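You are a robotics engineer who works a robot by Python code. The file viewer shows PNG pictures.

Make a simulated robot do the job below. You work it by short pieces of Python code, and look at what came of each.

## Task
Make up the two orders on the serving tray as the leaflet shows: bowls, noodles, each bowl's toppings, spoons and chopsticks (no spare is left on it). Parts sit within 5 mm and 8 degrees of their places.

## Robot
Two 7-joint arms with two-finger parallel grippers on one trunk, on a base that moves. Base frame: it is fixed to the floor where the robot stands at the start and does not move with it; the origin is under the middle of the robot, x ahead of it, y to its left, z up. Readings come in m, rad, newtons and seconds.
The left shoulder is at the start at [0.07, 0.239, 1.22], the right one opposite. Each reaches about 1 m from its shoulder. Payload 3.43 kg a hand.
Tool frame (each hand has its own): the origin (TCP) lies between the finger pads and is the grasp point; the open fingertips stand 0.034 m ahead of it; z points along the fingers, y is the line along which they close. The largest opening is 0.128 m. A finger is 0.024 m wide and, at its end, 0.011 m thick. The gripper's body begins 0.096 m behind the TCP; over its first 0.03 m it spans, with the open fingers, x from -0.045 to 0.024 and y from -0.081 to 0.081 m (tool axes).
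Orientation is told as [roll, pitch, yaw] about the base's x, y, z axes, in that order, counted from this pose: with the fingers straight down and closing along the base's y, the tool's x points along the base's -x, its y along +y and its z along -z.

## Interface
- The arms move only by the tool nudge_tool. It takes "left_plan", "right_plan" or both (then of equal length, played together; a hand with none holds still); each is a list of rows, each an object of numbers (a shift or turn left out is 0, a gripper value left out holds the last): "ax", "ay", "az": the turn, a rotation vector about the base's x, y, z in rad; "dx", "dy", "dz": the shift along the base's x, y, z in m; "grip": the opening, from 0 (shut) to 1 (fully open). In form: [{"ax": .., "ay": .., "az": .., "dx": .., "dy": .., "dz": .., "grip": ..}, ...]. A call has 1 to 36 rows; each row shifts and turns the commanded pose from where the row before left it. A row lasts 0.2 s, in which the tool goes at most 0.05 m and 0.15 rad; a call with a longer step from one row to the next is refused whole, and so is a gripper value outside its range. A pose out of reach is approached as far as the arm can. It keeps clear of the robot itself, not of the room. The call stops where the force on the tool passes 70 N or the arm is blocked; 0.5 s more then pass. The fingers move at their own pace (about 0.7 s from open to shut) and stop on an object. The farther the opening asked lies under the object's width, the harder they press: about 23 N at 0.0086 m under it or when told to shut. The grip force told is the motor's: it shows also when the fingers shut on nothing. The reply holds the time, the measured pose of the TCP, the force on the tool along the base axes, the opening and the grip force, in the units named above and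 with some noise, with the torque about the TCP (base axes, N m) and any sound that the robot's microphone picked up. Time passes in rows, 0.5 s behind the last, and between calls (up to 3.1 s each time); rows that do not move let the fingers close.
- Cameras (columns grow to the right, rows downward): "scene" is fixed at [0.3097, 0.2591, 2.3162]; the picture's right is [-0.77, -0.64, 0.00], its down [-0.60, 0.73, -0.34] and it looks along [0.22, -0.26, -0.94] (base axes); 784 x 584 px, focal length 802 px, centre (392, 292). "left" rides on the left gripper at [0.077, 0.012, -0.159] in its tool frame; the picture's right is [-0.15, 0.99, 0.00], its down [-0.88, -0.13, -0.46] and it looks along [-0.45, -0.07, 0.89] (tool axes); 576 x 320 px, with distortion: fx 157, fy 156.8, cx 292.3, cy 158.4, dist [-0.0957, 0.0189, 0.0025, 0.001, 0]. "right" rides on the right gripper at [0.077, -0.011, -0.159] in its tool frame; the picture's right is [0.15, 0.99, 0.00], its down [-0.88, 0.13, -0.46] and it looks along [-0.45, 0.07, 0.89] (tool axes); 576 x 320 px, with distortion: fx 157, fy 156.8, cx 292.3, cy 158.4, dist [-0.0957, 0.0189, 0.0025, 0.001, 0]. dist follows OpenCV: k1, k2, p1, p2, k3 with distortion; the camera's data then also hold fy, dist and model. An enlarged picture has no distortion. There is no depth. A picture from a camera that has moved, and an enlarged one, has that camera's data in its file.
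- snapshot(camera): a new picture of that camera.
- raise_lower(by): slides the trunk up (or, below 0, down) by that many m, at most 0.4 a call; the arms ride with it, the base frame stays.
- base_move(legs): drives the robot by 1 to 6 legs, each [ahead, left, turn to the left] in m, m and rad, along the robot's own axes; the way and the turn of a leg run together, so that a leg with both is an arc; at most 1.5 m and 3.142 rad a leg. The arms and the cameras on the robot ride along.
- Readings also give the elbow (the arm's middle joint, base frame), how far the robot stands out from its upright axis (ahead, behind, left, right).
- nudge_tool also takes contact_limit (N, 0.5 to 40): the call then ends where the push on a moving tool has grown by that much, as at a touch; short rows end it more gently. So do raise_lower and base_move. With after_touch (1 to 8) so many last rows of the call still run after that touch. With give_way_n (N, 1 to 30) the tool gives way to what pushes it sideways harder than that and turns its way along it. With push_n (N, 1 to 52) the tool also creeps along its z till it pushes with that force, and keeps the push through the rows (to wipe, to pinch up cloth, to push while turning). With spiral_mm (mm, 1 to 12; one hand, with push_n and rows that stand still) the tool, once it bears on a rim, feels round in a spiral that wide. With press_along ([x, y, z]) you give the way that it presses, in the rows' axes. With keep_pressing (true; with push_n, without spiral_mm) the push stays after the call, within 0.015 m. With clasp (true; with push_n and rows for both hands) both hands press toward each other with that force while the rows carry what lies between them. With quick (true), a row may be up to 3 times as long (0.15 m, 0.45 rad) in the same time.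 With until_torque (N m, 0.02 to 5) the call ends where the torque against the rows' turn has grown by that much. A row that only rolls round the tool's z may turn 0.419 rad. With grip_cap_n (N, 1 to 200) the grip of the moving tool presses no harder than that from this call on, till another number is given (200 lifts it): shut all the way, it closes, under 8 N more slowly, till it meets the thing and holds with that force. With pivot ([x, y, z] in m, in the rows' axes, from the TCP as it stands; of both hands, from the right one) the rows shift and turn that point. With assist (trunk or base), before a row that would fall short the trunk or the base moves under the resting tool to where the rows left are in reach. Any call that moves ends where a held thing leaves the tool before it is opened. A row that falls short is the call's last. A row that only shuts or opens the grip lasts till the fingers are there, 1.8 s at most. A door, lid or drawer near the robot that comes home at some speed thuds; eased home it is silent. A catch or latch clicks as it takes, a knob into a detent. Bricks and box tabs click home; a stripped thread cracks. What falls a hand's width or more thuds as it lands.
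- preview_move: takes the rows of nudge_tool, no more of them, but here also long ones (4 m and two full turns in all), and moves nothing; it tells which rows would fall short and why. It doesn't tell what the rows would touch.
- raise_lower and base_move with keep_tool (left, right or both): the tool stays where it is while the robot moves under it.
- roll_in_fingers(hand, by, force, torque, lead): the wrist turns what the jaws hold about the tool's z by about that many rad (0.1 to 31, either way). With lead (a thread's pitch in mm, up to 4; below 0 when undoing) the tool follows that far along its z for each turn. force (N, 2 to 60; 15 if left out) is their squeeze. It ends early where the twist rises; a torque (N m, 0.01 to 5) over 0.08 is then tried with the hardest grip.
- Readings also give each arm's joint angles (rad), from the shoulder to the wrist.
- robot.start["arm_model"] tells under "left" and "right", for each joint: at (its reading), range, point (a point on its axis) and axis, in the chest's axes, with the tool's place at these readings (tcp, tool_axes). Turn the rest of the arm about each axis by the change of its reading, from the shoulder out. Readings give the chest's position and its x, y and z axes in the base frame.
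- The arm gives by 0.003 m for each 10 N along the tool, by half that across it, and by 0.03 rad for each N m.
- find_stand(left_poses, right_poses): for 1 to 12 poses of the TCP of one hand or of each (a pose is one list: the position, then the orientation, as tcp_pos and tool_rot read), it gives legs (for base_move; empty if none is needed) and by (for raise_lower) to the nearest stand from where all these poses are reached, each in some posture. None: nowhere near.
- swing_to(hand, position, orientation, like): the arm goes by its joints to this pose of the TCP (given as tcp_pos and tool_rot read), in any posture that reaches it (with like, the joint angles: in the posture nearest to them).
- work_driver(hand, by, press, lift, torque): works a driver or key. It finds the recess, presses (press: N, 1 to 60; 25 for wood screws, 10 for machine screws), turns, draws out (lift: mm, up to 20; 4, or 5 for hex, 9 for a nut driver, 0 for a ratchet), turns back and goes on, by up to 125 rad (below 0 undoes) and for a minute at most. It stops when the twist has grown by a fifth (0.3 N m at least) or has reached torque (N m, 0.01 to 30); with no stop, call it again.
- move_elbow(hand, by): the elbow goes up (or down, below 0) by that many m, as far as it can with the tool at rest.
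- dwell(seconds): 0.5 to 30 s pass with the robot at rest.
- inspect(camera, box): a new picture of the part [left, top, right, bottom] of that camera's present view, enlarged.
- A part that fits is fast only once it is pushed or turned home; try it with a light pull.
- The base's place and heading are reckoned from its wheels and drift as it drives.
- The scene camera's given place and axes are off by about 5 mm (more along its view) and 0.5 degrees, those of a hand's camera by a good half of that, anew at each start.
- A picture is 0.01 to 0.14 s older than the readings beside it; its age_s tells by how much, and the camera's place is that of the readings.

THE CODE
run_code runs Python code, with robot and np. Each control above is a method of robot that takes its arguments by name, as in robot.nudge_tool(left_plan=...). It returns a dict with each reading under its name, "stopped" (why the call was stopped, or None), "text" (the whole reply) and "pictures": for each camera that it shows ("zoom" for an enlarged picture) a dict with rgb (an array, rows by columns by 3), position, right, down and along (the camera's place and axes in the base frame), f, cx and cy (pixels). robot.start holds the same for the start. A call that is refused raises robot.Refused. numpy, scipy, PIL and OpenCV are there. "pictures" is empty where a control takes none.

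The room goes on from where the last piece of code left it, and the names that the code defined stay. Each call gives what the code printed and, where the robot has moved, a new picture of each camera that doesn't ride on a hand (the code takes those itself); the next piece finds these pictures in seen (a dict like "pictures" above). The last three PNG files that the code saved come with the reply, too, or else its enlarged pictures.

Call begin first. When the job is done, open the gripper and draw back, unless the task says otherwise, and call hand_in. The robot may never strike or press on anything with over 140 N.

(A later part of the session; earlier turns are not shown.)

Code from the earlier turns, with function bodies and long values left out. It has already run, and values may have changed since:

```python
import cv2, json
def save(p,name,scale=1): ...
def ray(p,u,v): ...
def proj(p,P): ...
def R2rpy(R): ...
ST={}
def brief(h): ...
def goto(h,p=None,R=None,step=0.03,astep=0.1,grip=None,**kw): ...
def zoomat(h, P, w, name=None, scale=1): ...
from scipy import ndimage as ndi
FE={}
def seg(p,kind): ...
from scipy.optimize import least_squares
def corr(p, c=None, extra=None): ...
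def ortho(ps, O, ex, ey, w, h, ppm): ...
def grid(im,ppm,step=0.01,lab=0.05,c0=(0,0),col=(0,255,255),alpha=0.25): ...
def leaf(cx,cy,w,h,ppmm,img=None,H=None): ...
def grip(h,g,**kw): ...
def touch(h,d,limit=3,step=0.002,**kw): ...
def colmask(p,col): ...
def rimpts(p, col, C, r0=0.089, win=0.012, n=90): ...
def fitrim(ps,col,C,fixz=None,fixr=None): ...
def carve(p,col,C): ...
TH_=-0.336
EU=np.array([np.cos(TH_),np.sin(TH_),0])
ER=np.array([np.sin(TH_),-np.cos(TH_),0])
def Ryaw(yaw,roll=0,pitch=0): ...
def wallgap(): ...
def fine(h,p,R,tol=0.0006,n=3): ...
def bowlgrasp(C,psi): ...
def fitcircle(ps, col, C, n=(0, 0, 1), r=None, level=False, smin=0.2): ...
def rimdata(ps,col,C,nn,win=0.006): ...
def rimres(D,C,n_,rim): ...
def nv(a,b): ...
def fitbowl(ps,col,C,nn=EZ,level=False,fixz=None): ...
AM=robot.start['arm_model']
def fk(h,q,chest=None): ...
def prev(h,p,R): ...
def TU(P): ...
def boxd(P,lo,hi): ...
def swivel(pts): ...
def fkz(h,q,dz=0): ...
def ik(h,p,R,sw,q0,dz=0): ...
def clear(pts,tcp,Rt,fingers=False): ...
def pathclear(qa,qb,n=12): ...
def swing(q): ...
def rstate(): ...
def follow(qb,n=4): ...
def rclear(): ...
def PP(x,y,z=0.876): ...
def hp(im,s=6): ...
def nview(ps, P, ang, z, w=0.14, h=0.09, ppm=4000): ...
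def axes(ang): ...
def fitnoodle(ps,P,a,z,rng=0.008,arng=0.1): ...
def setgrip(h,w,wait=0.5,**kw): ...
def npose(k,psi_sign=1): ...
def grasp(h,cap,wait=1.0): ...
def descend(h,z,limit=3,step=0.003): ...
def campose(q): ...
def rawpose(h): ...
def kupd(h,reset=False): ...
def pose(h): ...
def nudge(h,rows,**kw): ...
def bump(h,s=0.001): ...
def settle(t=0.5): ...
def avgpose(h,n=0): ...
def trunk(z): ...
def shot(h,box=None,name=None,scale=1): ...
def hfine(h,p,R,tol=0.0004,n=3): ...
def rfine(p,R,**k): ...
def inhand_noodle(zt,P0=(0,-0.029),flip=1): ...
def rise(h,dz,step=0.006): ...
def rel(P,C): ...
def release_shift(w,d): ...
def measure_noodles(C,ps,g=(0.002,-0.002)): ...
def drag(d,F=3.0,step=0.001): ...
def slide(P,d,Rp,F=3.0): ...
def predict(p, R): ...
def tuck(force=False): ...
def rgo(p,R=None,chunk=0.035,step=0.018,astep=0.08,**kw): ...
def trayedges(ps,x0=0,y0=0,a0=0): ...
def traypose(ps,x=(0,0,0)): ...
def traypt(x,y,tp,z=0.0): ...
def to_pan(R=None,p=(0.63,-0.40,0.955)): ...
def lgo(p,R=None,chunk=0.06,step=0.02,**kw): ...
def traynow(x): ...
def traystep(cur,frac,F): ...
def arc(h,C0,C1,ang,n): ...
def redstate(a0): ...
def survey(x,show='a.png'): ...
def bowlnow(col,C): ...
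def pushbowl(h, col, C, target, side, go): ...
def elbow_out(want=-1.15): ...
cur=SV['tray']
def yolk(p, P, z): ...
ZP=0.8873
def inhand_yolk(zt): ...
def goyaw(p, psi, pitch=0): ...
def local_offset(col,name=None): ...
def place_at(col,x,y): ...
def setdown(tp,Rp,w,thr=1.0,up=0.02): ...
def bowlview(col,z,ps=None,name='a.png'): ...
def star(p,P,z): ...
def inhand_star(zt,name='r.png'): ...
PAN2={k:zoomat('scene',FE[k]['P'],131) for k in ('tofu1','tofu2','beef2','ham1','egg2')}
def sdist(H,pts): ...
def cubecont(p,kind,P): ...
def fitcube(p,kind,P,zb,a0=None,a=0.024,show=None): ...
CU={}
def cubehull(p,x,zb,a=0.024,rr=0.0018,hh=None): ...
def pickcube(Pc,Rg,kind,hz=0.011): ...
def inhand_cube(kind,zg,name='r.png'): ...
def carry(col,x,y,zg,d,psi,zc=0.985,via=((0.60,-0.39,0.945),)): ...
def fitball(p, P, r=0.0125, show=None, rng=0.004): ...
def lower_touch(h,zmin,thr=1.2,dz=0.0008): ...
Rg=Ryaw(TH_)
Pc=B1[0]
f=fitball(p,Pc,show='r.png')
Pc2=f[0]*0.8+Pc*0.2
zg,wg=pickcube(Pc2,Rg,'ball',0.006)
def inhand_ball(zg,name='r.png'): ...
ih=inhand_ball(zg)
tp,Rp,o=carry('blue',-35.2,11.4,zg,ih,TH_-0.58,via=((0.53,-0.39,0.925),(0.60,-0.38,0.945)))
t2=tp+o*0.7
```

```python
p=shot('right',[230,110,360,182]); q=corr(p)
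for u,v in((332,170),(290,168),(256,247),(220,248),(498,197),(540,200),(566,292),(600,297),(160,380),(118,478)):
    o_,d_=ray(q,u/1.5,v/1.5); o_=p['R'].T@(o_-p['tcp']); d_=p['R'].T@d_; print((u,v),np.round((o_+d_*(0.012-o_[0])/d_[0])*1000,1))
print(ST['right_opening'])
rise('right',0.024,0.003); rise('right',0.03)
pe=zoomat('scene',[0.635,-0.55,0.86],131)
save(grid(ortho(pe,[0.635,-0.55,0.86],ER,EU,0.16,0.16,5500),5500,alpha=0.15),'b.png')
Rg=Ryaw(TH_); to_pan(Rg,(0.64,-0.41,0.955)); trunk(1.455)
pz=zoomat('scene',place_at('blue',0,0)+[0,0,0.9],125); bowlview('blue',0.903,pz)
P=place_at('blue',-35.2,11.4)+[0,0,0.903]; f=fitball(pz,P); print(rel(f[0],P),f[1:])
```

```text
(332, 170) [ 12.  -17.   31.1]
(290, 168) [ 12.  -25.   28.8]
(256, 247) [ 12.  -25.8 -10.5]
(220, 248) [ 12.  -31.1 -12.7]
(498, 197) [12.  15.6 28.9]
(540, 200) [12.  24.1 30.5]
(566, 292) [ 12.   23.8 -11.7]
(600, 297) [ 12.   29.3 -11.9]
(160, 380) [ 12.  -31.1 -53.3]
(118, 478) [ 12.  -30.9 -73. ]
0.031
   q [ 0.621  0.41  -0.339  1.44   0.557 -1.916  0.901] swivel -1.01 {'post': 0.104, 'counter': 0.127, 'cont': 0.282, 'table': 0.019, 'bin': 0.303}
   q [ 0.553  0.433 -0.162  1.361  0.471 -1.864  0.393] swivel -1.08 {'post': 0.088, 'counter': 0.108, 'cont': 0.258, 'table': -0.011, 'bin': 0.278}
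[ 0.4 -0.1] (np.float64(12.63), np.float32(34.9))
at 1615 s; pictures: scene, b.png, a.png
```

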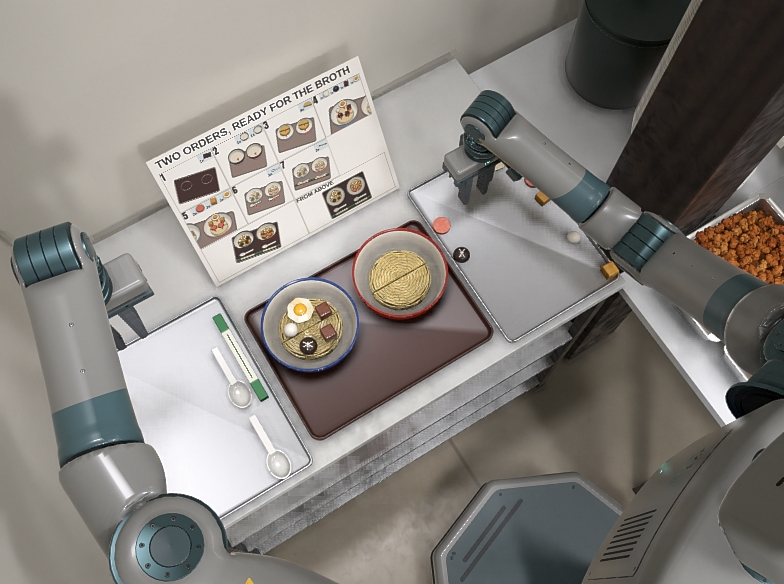

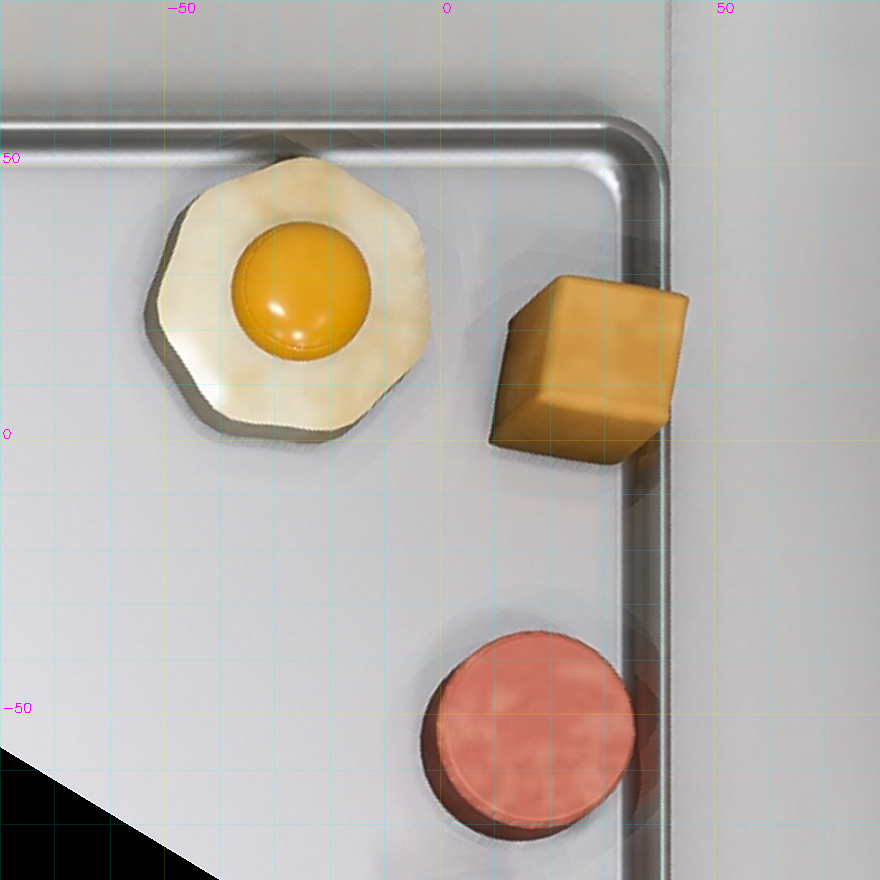

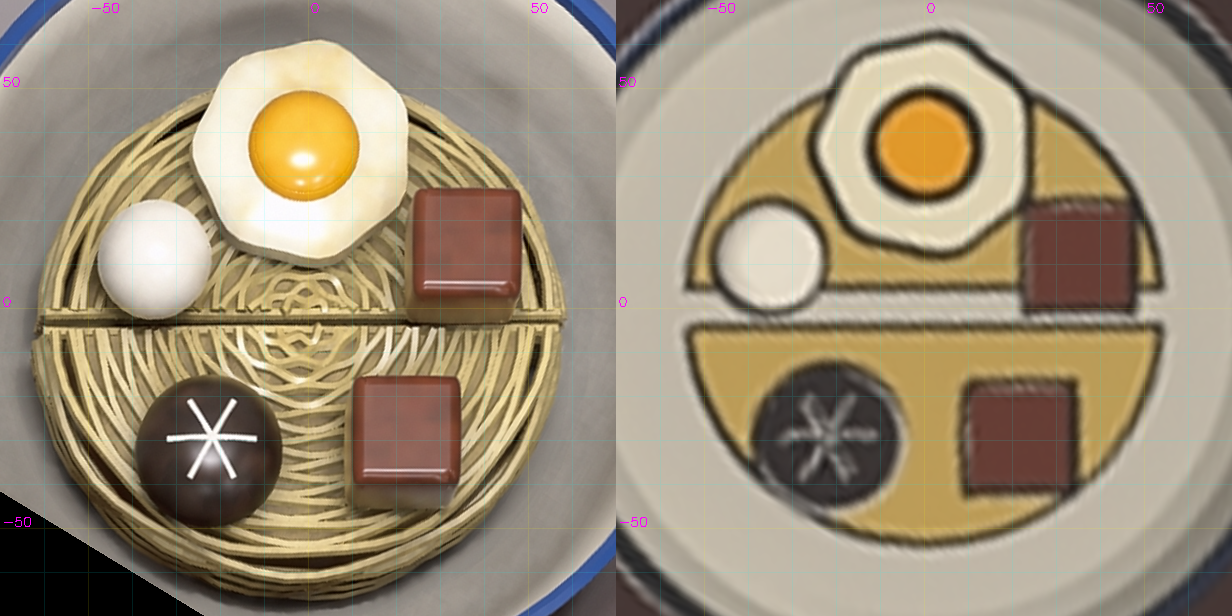

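```python
def polar(im,ppmm,c=(0,0),r0=19,r1=30,n=180):
    N=im.shape[0]; aa=np.arange(n)*2*np.pi/n; rr=np.arange(r0,r1,0.1)
    X=N/2-.5+(c[0]+rr[None]*np.cos(aa)[:,None])*ppmm; Y=N/2-.5-(c[1]+rr[None]*np.sin(aa)[:,None])*ppmm
    return np.stack([ndi.map_coordinates(im[...,k].astype(float),[Y,X],order=1) for k in range(3)],-1),rr,aa
def eggprof(p,P,zy,zw):
    y=yolk(p,P,zy); im=ortho(p,np.r_[y[0][:2],zw],ER,EU,0.07,0.07,8000); pl,rr,aa=polar(im,8)
    g=np.linalg.norm(ndi.gaussian_filter1d(pl,2.5,axis=1,order=1),axis=2); g=np.minimum(g,np.percentile(g,97))
    # first strong edge from the inside
    r=np.array([rr[np.argmax(row*(rr<rr[np.argmax(row>0.45*row.max())]+0.7))] for row in g]); r=ndi.median_filter(r,5,mode='wrap')
    return y,r,aa,im
def profang(r,r0):
    d=lambda v:v-ndi.gaussian_filter1d(v,16,mode='wrap'); a,b=d(r),d(r0); aa=np.arange(len(r))*360/len(r)
    T=np.arange(-20,20.1,0.25); e=[np.mean(np.minimum(np.abs(np.interp(aa+t,aa,a,period=360)-b),0.8)) for t in T]; return T[np.argmin(e)],round(min(e),2)
y1,r1,aa,i1=eggprof(pz,place_at('blue',0,37),0.9008,0.8975)
y2,r2,aa,i2=eggprof(pe,FE['egg2']['P'],0.8633,0.86)
print(rel(y1[0],place_at('blue',0,37)),y1[1],y2,profang(r2,r1))
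LE={}
for col,X in(('blue',-97.9),('red',98.3)):
    il=leaf(X,44.3+37,70,70,8); pl,rr,aa=polar(il,8); rl=ndi.median_filter(rr[np.argmin(ndi.gaussian_filter1d(pl.mean(2),3,axis=1),axis=1)],5,mode='wrap'); LE[col]=rl
    print(col,'egg1 vs leaflet',profang(r1,rl),'egg2',profang(r2,rl))
ims=[]
for im,r in((i1,r1),(i2,r2),(il,rl)):
    im=im.copy()
    for a_,r_ in zip(aa,r): cv2.circle(im,(int(280+8*r_*np.cos(a_)),int(280-8*r_*np.sin(a_))),1,(255,0,0),-1)
    ims.append(im)
save(np.hstack(ims),'a.png',0.75)
```

```text
[-0.7  0.6] 12.39 (array([ 0.668 , -0.5333,  0.8633]), np.float64(12.49)) (np.float64(7.25), np.float64(0.24))
blue egg1 vs leaflet (np.float64(-0.75), np.float64(0.17)) egg2 (np.float64(5.75), np.float64(0.25))
red egg1 vs leaflet (np.float64(-0.25), np.float64(0.25)) egg2 (np.float64(5.5), np.float64(0.3))
at 1615 s; pictures: a.png
```

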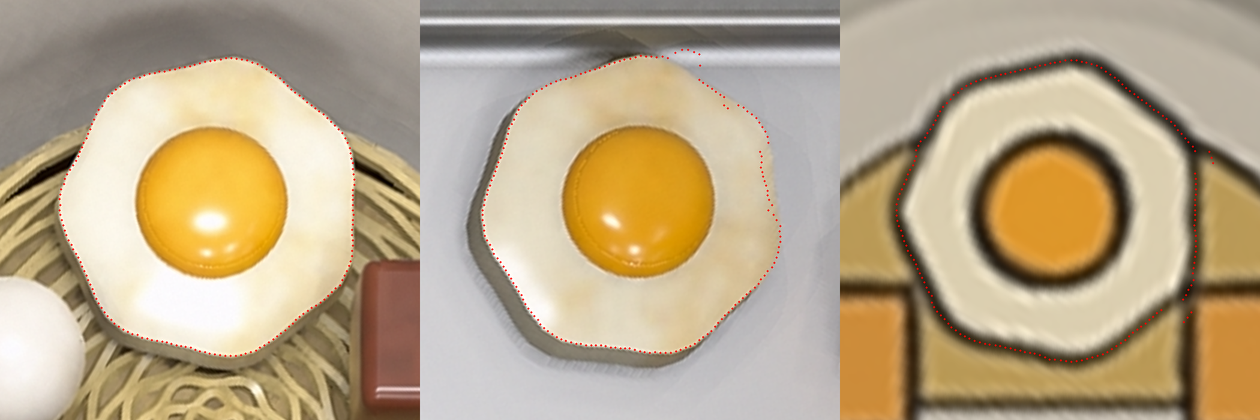

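```python
Rg=Ryaw(TH_+0.11); ex,ey=axes(TH_+0.11)
setgrip('right',0.054)
Pe=y2[0]-ex*0.0006-ER*0.0012
rgo(np.r_[Pe[:2],0.945],Rg); rstate(); rgo(np.r_[Pe[:2],0.918],Rg,step=0.008); rfine(np.r_[Pe[:2],0.917],Rg); rstate()
p=shot('right',[220,100,370,183],'r.png',1.5); y3=yolk(p,y2[0],0.8633); print(y3,rel(y3[0],y2[0]),rel(y3[0],pose('right')[0]),ST['right_opening'])
f=fitcube(p,'tofu',CU['tofu2'][0],0.853,TH_-0.165,a=0.0235); print(f,rel(f[0],CU['tofu2'][0]))
```

```text
q [ 0.698  0.394  0.148  0.932  0.195 -1.693 -0.119] swivel -1.36 {'post': 0.1, 'counter': 0.162, 'cont': 0.291, 'table': -0.015, 'bin': 0.174}
  err mm [ 0.1 -0.2 -0.2] rad [-0.001 -0.     0.001]
   q [ 0.698  0.389  0.148  0.852  0.199 -1.609 -0.131] swivel -1.36 {'post': 0.102, 'counter': 0.163, 'cont': 0.293, 'table': -0.015, 'bin': 0.173}
(array([ 0.6691, -0.5331,  0.8633]), np.float64(12.38)) [-0.6  1. ] [1.4 1.2] 0.0542
(array([ 0.6384, -0.5764,  0.853 ]), -0.111, 0.31, 0.2) [-0.9  1.2]
at 1624 s; pictures: scene, r.png
```

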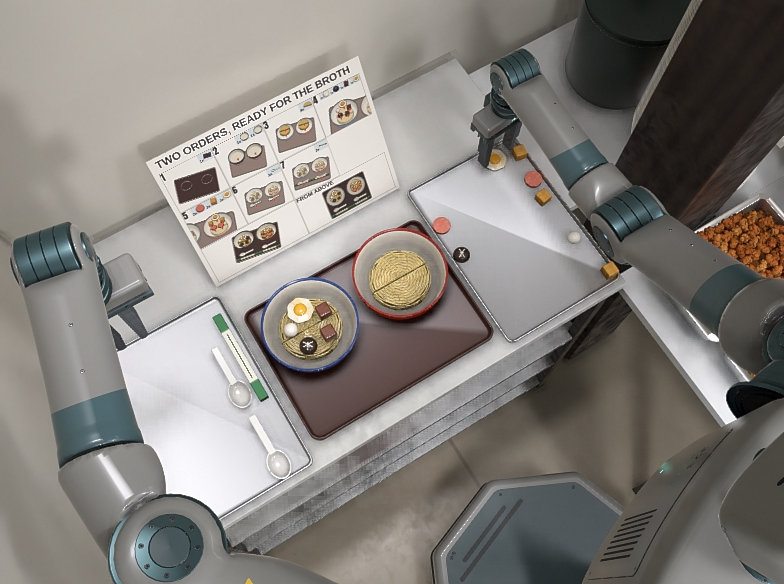

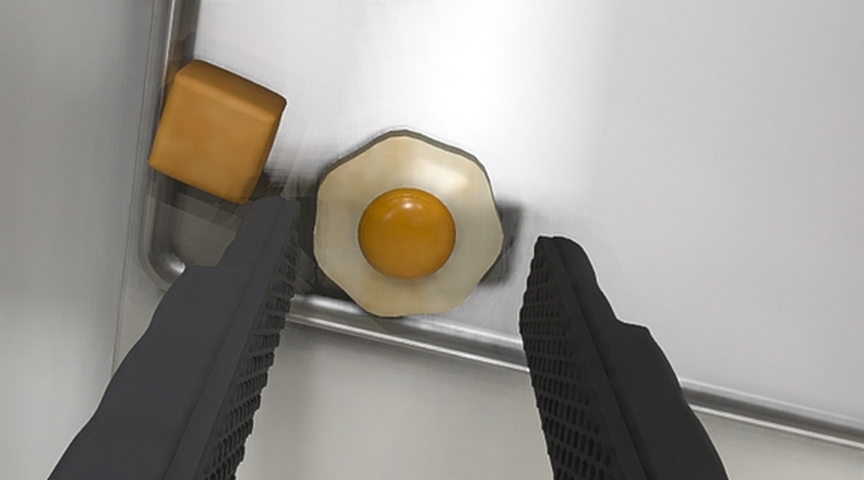

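```python
Pe=pose('right')[0]+ER*0.0008+EU*0.0012
rfine(np.r_[Pe[:2],0.915],Rg,n=2)
descend('right',0.899,2.5,0.002); rfine(np.r_[Pe[:2],0.898],Rg,n=2)
shot('right',[220,100,370,183],'r2.png',1.5)
descend('right',ZP+0.0015,2.5,0.002); rfine(np.r_[Pe[:2],ZP+0.0012],Rg,n=2); brief('right')
shot('right',[220,100,370,183],'r.png',1.5)
```

```text
err mm [ 0.   0.2 -0.1] rad [ 0.001  0.001 -0.002]
  err mm [-0.2  0.   0. ] rad [0.001 0.001 0.001]
  err mm [-0.3 -0.  -0. ] rad [0.002 0.002 0.002]
right t 1629.3 pos [ 0.67   -0.5314  0.8874] rot [-0.002 -0.003 -0.228] F [-0.4, 0.3, 0.6] T [0.0, 0.06, 0.0] open 0.0542 gf 0.0 
   elbow [0.3534, -0.4053, 1.1791] q [0.716, 0.384, 0.138, 0.737, 0.19, -1.508, -0.143] stop None
at 1629 s; pictures: scene, r2.png, r.png
```

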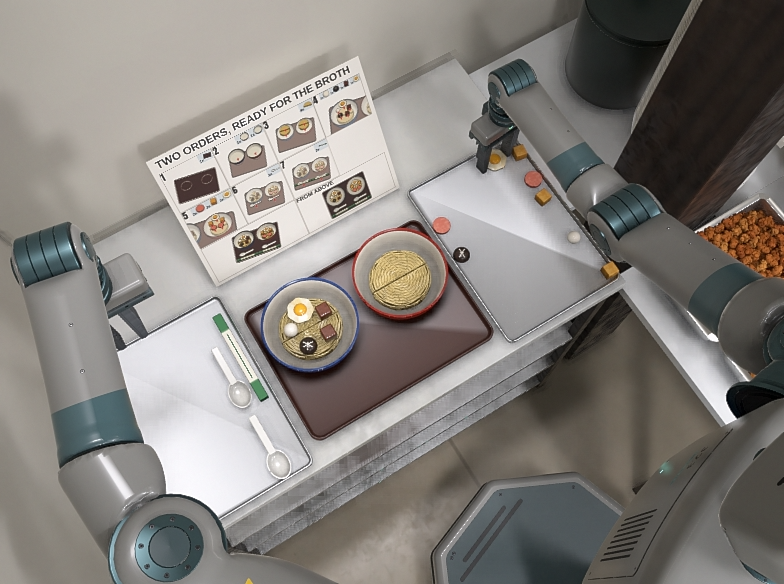

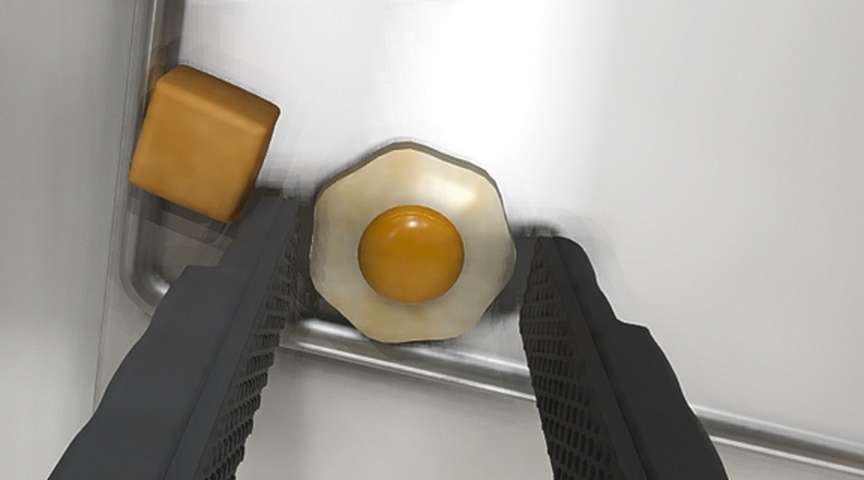

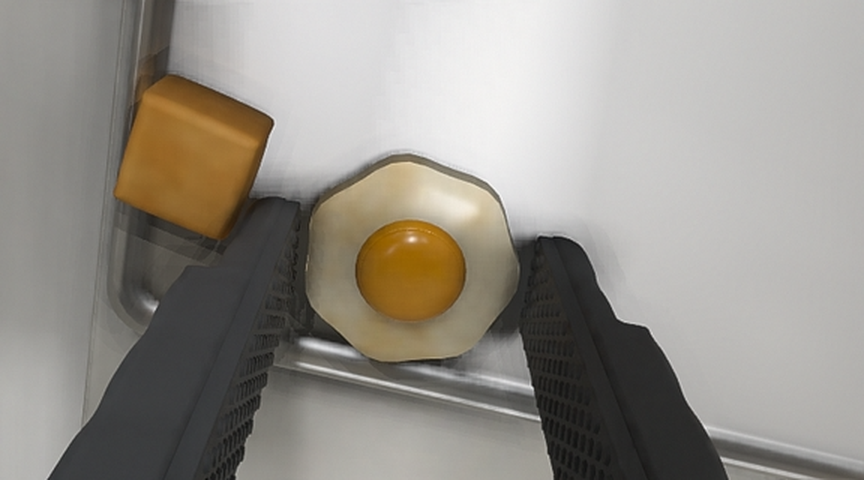

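```python
grasp('right',8); zg=pose('right')[0][2]; wg=ST['right_opening']
rise('right',0.012,0.003); settle(0.5); rise('right',0.018,0.004); brief('right')
def inhand_egg(zg,name='r.png'):
    p=shot('right',[230,110,360,182],name,1.5); t,R=p['tcp'],p['R']; P=t+R@[0,0,zg-0.8633]
    y,r,aa,im=eggprof(p,P,P[2],P[2]-0.0033); yaw=R2rpy(R)[2]-TH_
    rr=np.interp(aa+yaw,aa,r,period=2*np.pi); a=profang(rr,r1); d=R.T@(y[0]-t); print('in hand',np.round(d*1000,1),y[1],'angle vs egg1',a); return d,np.radians(a[0]-0.5)
ih=inhand_egg(zg)
```

```text
grip 0.0489 5.9 [0.2, -0.3, -0.5]
right t 1634.6 pos [ 0.67   -0.5318  0.9188] rot [ 0.001  0.    -0.229] F [0.1, -0.1, 0.3] T [0.02, 0.0, 0.03] open 0.0489 gf 6.3 
   elbow [0.3516, -0.4078, 1.1751] q [0.703, 0.391, 0.143, 0.843, 0.197, -1.606, -0.131] stop None
in hand [ 1.   0.1 24.9] 12.33 angle vs egg1 (np.float64(1.5), np.float64(0.33))
at 1635 s; pictures: scene, r.png
```

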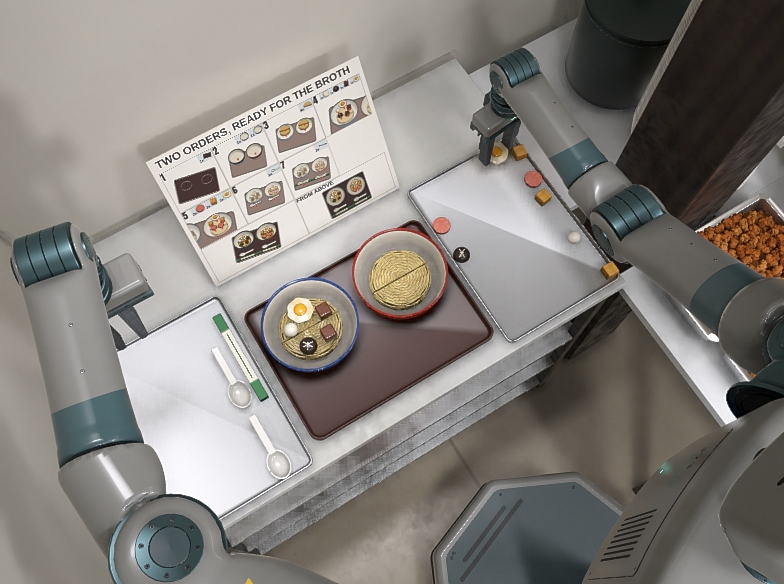

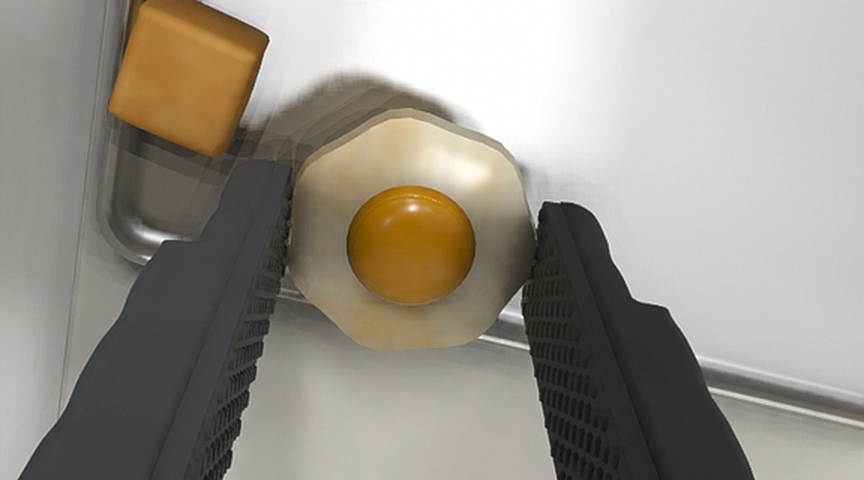

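```python
tp,Rp,o=carry('red',0,37,zg,ih[0],TH_+cur[2]-0.012,zc=0.975,via=((0.668,-0.50,0.94),(0.668,-0.44,0.955))); ih2=inhand_egg(zg,'r2.png')
```

```text
q [ 0.609  0.162  0.093  1.299  0.082 -1.911  0.204] swivel -1.48 {'post': 0.195, 'counter': 0.175, 'cont': 0.368, 'table': 0.009, 'bin': 0.337}
   q [ 0.632 -0.045 -0.019  1.285 -0.031 -1.909  0.386] swivel -1.60 {'post': 0.288, 'counter': 0.246, 'cont': 0.458, 'table': 0.009, 'bin': 0.469}
  err mm [0.1 0.3 0.2] rad [ 0.     0.002 -0.001]
  bowl [-0.5  0.9] (array([87]), np.float64(0.192))
   far [-0.7  0.3] 0.52
   near [-0.7  0.7] 0.9
  offset [-0.6  0.6]
in hand [ 1.   0.1 24.9] 12.36 angle vs egg1 (np.float64(-1.25), np.float64(0.41))
at 1649 s; pictures: scene, r.png, r2.png
```

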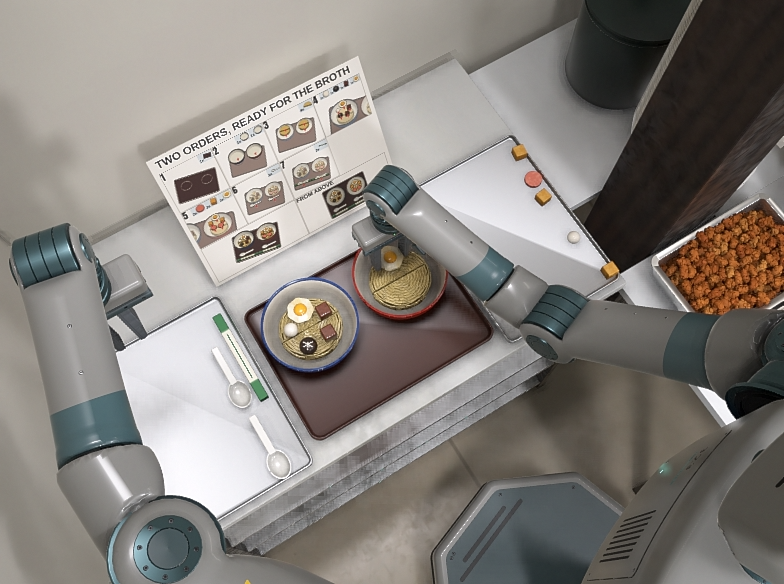

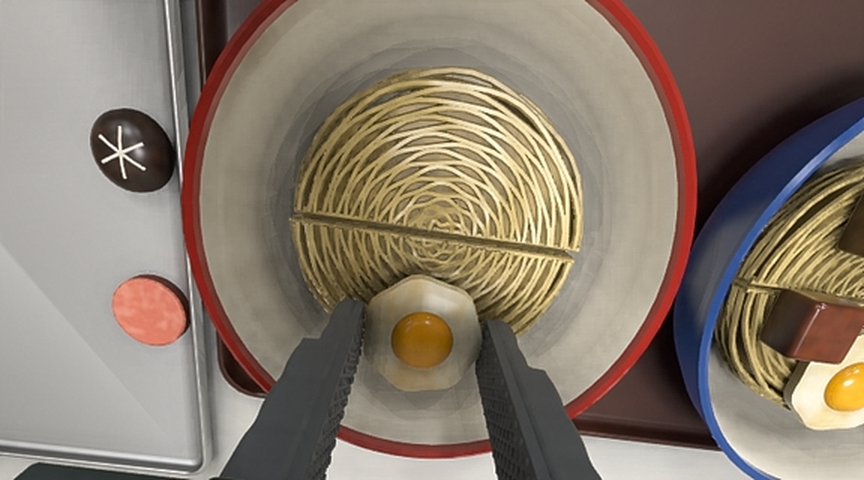

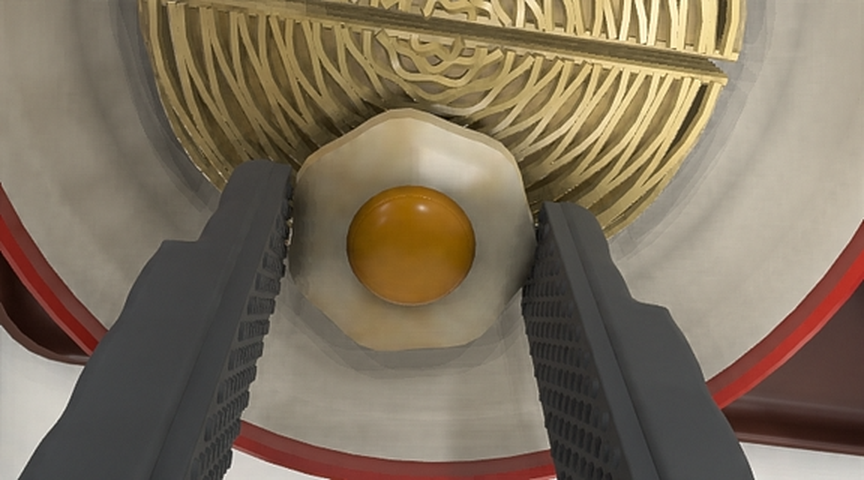

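```python
setdown(tp+o*0.8,Ryaw(TH_+cur[2]),wg+0.007)
shot('right',[170,50,420,189],'r2.png',1.5)
rise('right',0.03)
rgo([0.67,-0.33,0.975]); rstate(); elbow_out()
print(rel(FE['ham1']['P'],FE['mush1']['P']))
save(grid(ortho(PAN2['ham1'],FE['ham1']['P'],ER,EU,0.1,0.1,6000),6000,alpha=0.15),'b.png')
```

```text
err mm [-0.3  0.1  0. ] rad [0.    0.    0.001]
   z 0.9273 F -1.2   z 0.9268 F -1.3   z 0.9265 F -1.1   z 0.9255 F -1.3   z 0.9248 F -1.4   z 0.9243 F 2.7 (2.5)
   q [ 0.606  0.124  0.07   1.316  0.068 -1.923  0.223] swivel -1.50 {'post': 0.211, 'counter': 0.183, 'cont': 0.382, 'table': 0.008, 'bin': 0.364}
   q [ 0.62   0.3   -0.209  1.318  0.384 -1.874  0.452] swivel -1.18 {'post': 0.146, 'counter': 0.151, 'cont': 0.323, 'table': 0.008, 'bin': 0.336}
[ 0.1 73.8]
at 1681 s; pictures: scene, r2.png, b.png
```

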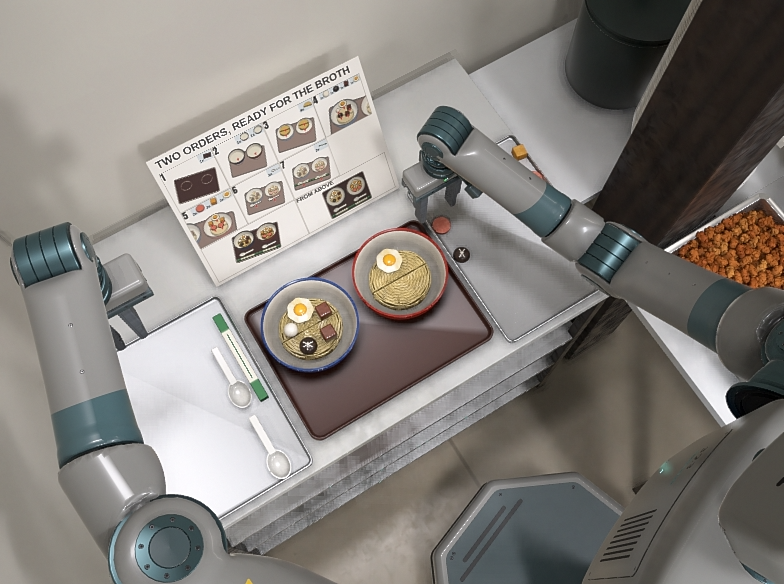

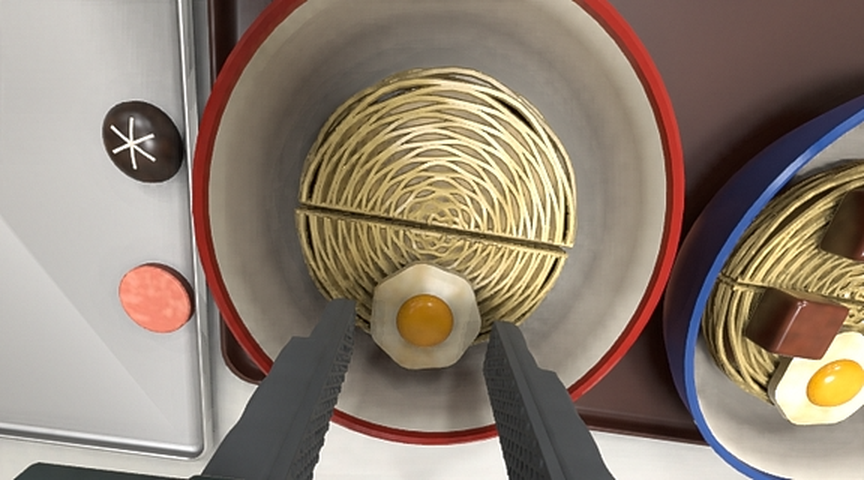

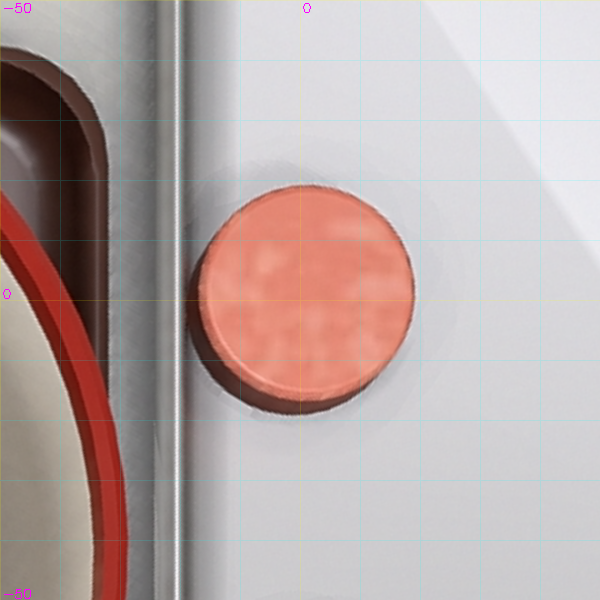

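```python
def fitham(p,P,zb,show=None,h=0.008):
    q=corr(p); rgb=cv2.GaussianBlur(p['rgb'],(0,0),0.8); hsv=cv2.cvtColor(rgb,cv2.COLOR_RGB2HSV).astype(float); H=hsv[...,0]*2;S=hsv[...,1]/255;V=hsv[...,2]/255
    m=(S>0.3)&((H<20)|(H>345))&(V>0.12); m=ndi.binary_fill_holes(cv2.morphologyEx(m.astype(np.uint8),cv2.MORPH_OPEN,np.ones((5,5)))>0)
    lab,n=ndi.label(m); u=proj(q,np.r_[P[:2],zb+h])[0].astype(int); i=lab[u[1],u[0]]
    c=max(cv2.findContours((lab==i).astype(np.uint8),0,1)[0],key=len)[:,0].astype(float)+0.5; c=c[::max(1,len(c)//150)]
    aa=np.linspace(0,2*np.pi,48,endpoint=False); sc=q['f']/((np.r_[P[:2],zb]-q['position'])@q['along'])
    def hull(x):
        Q=np.vstack([np.c_[P[0]+(x[0]+x[2]*np.cos(aa))/1000,P[1]+(x[1]+x[2]*np.sin(aa))/1000,np.full(48,z)] for z in(zb+0.0005,zb+h-0.0005)]); uv=proj(q,Q)
        return uv[cv2.convexHull(uv.astype(np.float32),returnPoints=False)[:,0]]
    s=least_squares(lambda x:np.r_[(sdist(hull(x),c)+0.5)/sc*1000,(x[2]-17.8)*1.0],[0,0,17.8],loss='cauchy',f_scale=0.3)
    if show:
        im=p['rgb'].copy(); cv2.polylines(im,[np.round((hull(s.x)-.5)*16).astype(np.int32)],True,(0,255,0),1,cv2.LINE_AA,4); save(im,show,1.5)
    return np.array([P[0]+s.x[0]/1000,P[1]+s.x[1]/1000,zb]),round(s.x[2],2),round(float(np.median(np.abs(s.fun))),2)
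H1=fitham(PAN2['ham1'],FE['ham1']['P'],0.853); H2=fitham(pe,FE['ham2']['P'],0.853); print(H1,H2, AM['right']['range'][6])
setgrip('right',0.045)
Rg=Ryaw(TH_-np.pi/2); goyaw(np.r_[H1[0][:2],0.965],TH_-np.pi/2); rstate()
rgo(np.r_[H1[0][:2],0.912],Rg,step=0.01); rfine(np.r_[H1[0][:2],0.908],Rg)
p=shot('right',[220,100,370,183]); f=fitham(p,H1[0],0.853,'r.png'); print(f,rel(f[0],H1[0]))
bowlview('red',0.9)
```

```text
(array([ 0.6604, -0.3461,  0.853 ]), np.float64(17.78), 0.08) (array([ 0.5795, -0.5491,  0.853 ]), np.float64(17.82), 0.13) [-3.00197, 3.00197]
   q [ 0.593  0.08   0.182  1.323 -0.033 -1.918  1.698] swivel -1.61 {'post': 0.226, 'counter': 0.188, 'cont': 0.394, 'table': -0.002, 'bin': 0.382}
  err mm [0.2 0.1 0.1] rad [-0.     0.001  0.002]
(array([ 0.6596, -0.3471,  0.853 ]), np.float64(17.9), 0.1) [ 1.3 -0.3]
at 1694 s; pictures: scene, r.png, a.png
```

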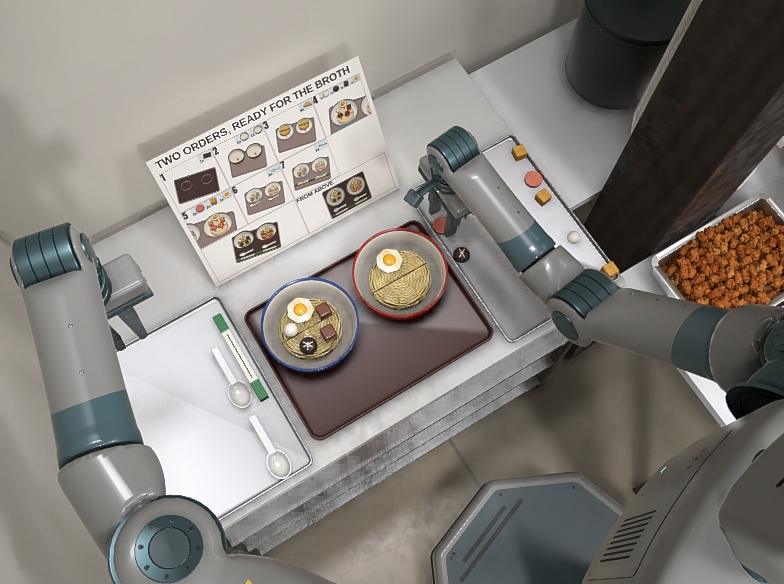

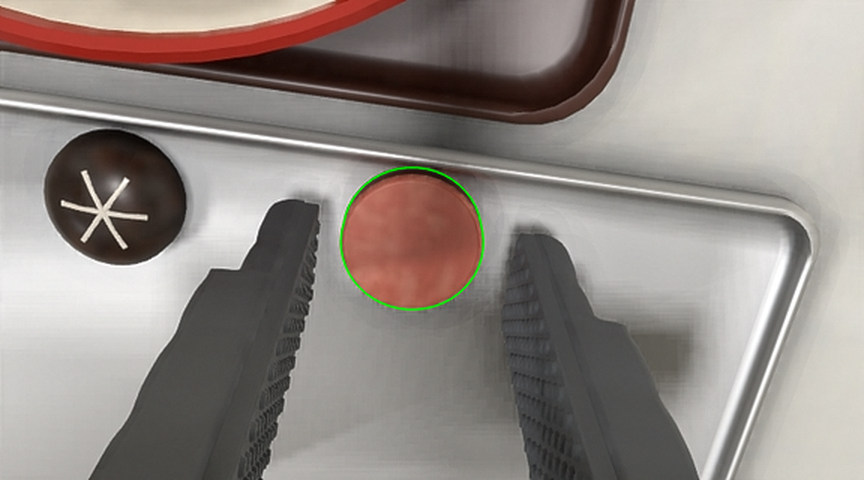

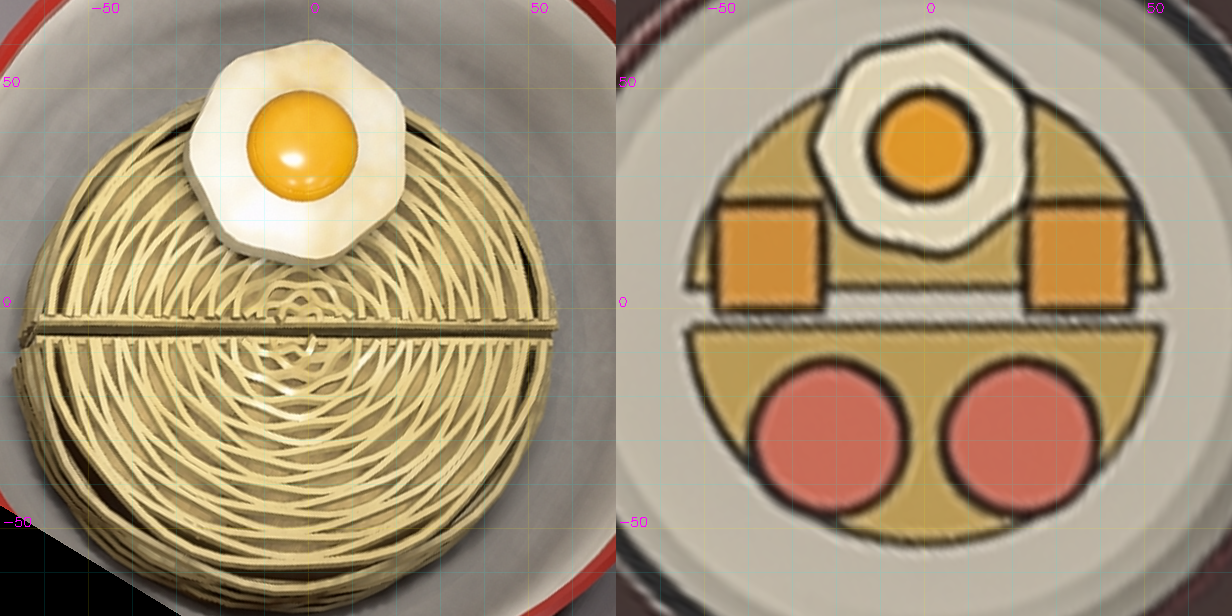

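```python
def inhand_ham(zg,name='r.png'):
    p=shot('right',[230,110,360,182]); t,R=p['tcp'],p['R']; P=t+R@[0,0,zg-0.853]
    f=fitham(p,P,P[2],name); d=R.T@(f[0]-t); print('in hand',np.round(d*1000,1),f[1:]); return d
def pickflat(P,Rg):
    rfine(np.r_[P[:2],0.902],Rg,n=2)
    descend('right',ZP+0.0013,2.5,0.002); rfine(np.r_[P[:2],ZP+0.0011],Rg,n=2)
    grasp('right',8); zg=pose('right')[0][2]; wg=ST['right_opening']
    rise('right',0.009,0.003); rise('right',0.012,0.004); settle(0.5); brief('right'); return zg,wg
zg,wg=pickflat(f[0]*0.8+H1[0]*0.2+EU*0.0003,Rg); ih=inhand_ham(zg)
```

```text
err mm [-0.4  0.1  0. ] rad [-0.     0.001  0.002]
  err mm [ 0.2 -0.4  0.3] rad [-0. -0.  0.]
  grip 0.0353 7.1 [-0.8, 0.0, -0.2]
right t 1703.6 pos [ 0.6602 -0.3468  0.9071] rot [-0.005  0.    -1.905] F [-0.2, 0.4, 0.0] T [-0.01, 0.0, -0.02] open 0.0353 gf 6.9 
   elbow [0.3251, -0.2792, 1.1117] q [0.565, 0.073, 0.195, 1.208, -0.042, -1.773, 1.693] stop None
in hand [-0.2  0.5 35.2] (np.float64(17.98), 0.15)
at 1704 s; pictures: scene, r.png
```

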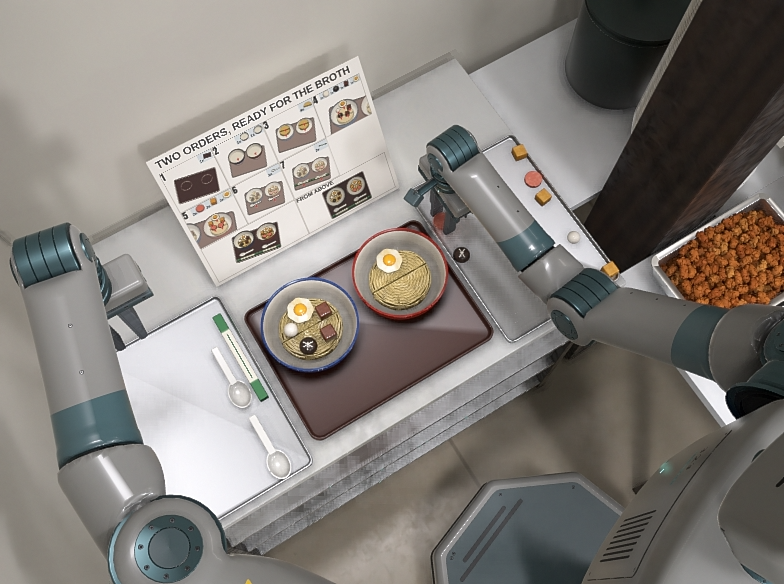

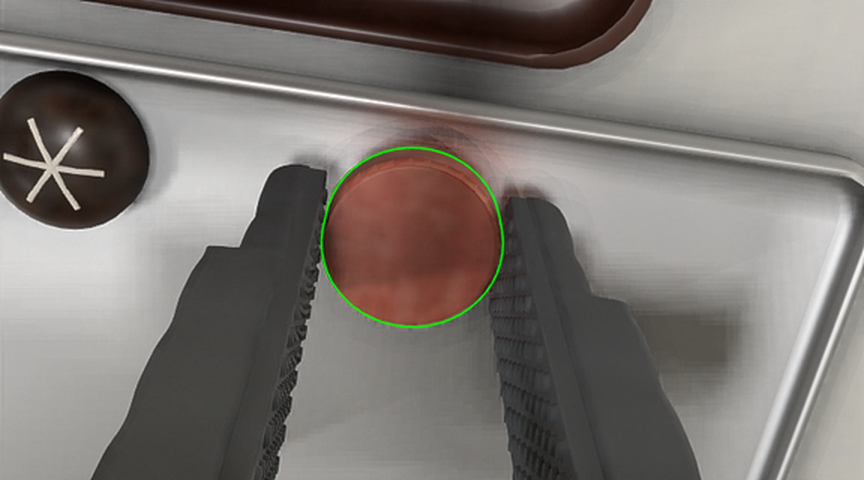

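```python
t,R=pose('right'); rgo([t[0],t[1]-0.02,0.94],R); goyaw([0.66,-0.40,0.965],TH_-0.96); rstate(); elbow_out(-1.1)
tp,Rp,o=carry('red',-21.7,-30,zg,ih,TH_-0.96,zc=0.975,via=()); ih2=inhand_ham(zg,'r2.png')
```

```text
q [ 0.59   0.244  0.073  1.283  0.171 -1.888  1.15 ] swivel -1.39 {'post': 0.159, 'counter': 0.149, 'cont': 0.331, 'table': -0.001, 'bin': 0.322}
   q [ 0.597  0.398 -0.173  1.283  0.442 -1.824  1.34 ] swivel -1.11 {'post': 0.102, 'counter': 0.134, 'cont': 0.281, 'table': -0.001, 'bin': 0.3}
   q [ 0.627  0.342 -0.204  1.293  0.408 -1.862  1.393] swivel -1.14 {'post': 0.129, 'counter': 0.147, 'cont': 0.308, 'table': 0.008, 'bin': 0.321}
   q [ 0.539  0.101 -0.333  1.518  0.276 -1.986  1.655] swivel -1.29 {'post': 0.232, 'counter': 0.181, 'cont': 0.393, 'table': 0.009, 'bin': 0.426}
  err mm [-0.5  0.   0.1] rad [-0.001  0.     0.   ]
  bowl [1.4 0.4] (array([61]), np.float64(0.287))
   far [ 1.3 -0. ] 0.43
   near [1.3 0.3] 0.28
  offset [1.4 0.4]
in hand [-0.9  0.3 35.2] (np.float64(17.38), 0.25)
at 1722 s; pictures: scene, r.png, r2.png
```

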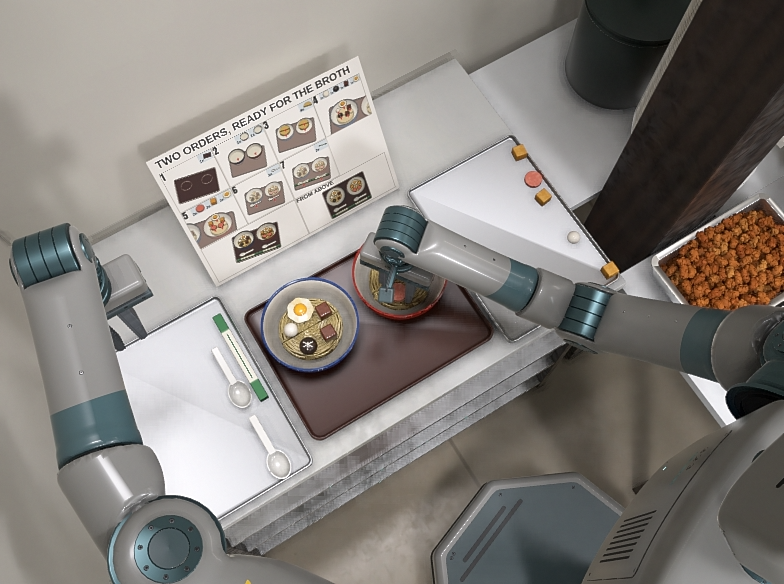

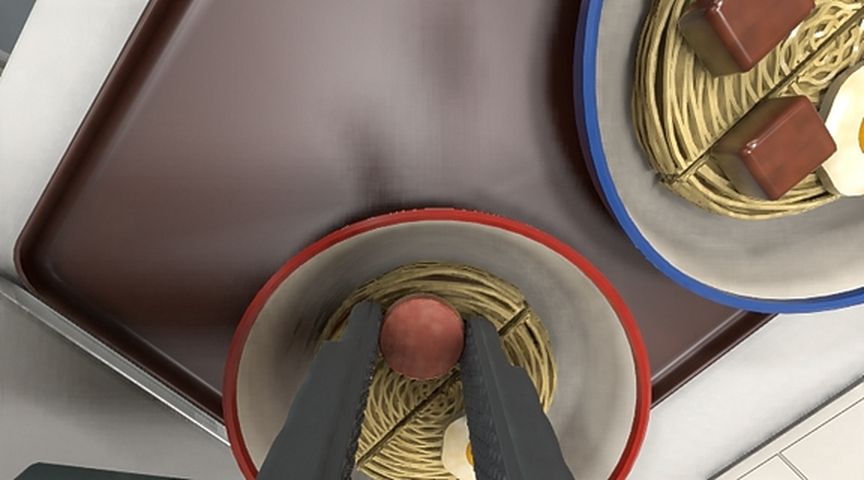

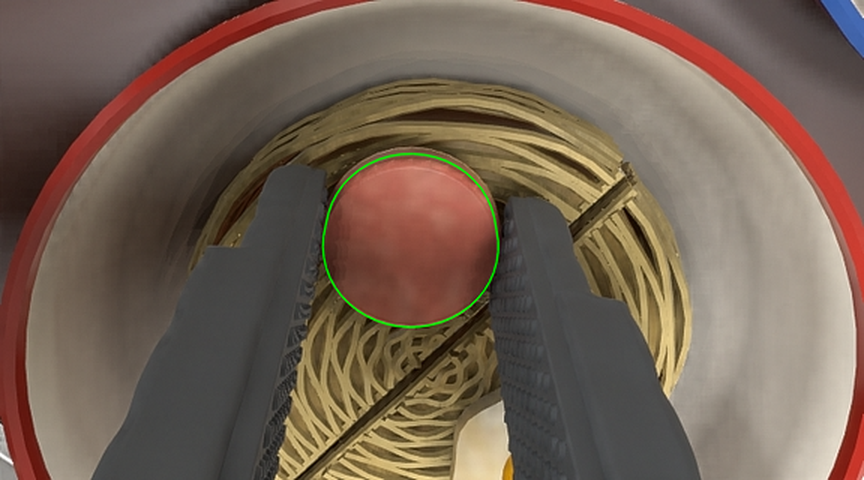

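```python
setdown(tp+o*0.8,Rp,wg+0.007)
shot('right',[170,50,420,189],'r2.png',1.5)
rise('right',0.028)
psi=TH_-np.pi/2+CU['tofu1'][1]; Rg=Ryaw(psi)
rgo([0.65,-0.30,0.975]); goyaw([0.64,-0.40,0.955],psi); rstate()
setgrip('right',0.034)
q0=np.array(ST['right_joint angles'])
for P in(CU['tofu1'][0],H2[0],CU['tofu2'][0]):
    for sw in(-1.45,-1.3,-1.15,-1.0):
        q,e=ik('right',np.r_[P[:2],0.92],Rg,sw,q0); print(sw,round(e,4),round(q[5],2),clear(*fk('right',q)))
```

```text
err mm [-0.1 -0.1  0.1] rad [-0.    -0.001 -0.004]
   z 0.9269 F 0.8   z 0.9264 F -0.4   z 0.9259 F 0.5   z 0.9255 F -0.5   z 0.9251 F 1.2 (0.4)   z 0.9247 F 0.7   z 0.9243 F 2.5 (2.1)
   q [ 0.532  0.335 -0.056  1.346  0.326 -1.869  1.747] swivel -1.22 {'post': 0.124, 'counter': 0.122, 'cont': 0.292, 'table': -0.013, 'bin': 0.313}
-1.45 0.0 -1.88 {'post': 0.073, 'counter': 0.081, 'cont': 0.269, 'table': 0.075, 'bin': 0.173}
-1.3 0.0 -1.86 {'post': 0.073, 'counter': 0.071, 'cont': 0.237, 'table': 0.075, 'bin': 0.173}
-1.15 0.0 -1.82 {'post': 0.071, 'counter': 0.073, 'cont': 0.207, 'table': 0.075, 'bin': 0.173}
-1.0 0.0 -1.78 {'post': 0.052, 'counter': 0.085, 'cont': 0.181, 'table': 0.075, 'bin': 0.174}
-1.45 0.0 -1.79 {'post': 0.063, 'counter': 0.103, 'cont': 0.268, 'table': 0.075, 'bin': 0.163}
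-1.3 0.0 -1.77 {'post': 0.063, 'counter': 0.097, 'cont': 0.242, 'table': 0.075, 'bin': 0.163}
-1.15 0.0 -1.74 {'post': 0.063, 'counter': 0.1, 'cont': 0.217, 'table': 0.075, 'bin': 0.163}
-1.0 0.0 -1.7 {'post': 0.044, 'counter': 0.11, 'cont': 0.196, 'table': 0.075, 'bin': 0.163}
-1.45 0.0 -1.63 {'post': 0.073, 'counter': 0.154, 'cont': 0.28, 'table': 0.075, 'bin': 0.155}
-1.3 0.0 -1.61 {'post': 0.072, 'counter': 0.151, 'cont': 0.263, 'table': 0.075, 'bin': 0.155}
-1.15 0.0 -1.59 {'post': 0.054, 'counter': 0.153, 'cont': 0.249, 'table': 0.075, 'bin': 0.155}
-1.0 0.0 -1.56 {'post': 0.037, 'counter': 0.159, 'cont': 0.236, 'table': 0.075, 'bin': 0.155}
at 1760 s; pictures: scene, r2.png
```

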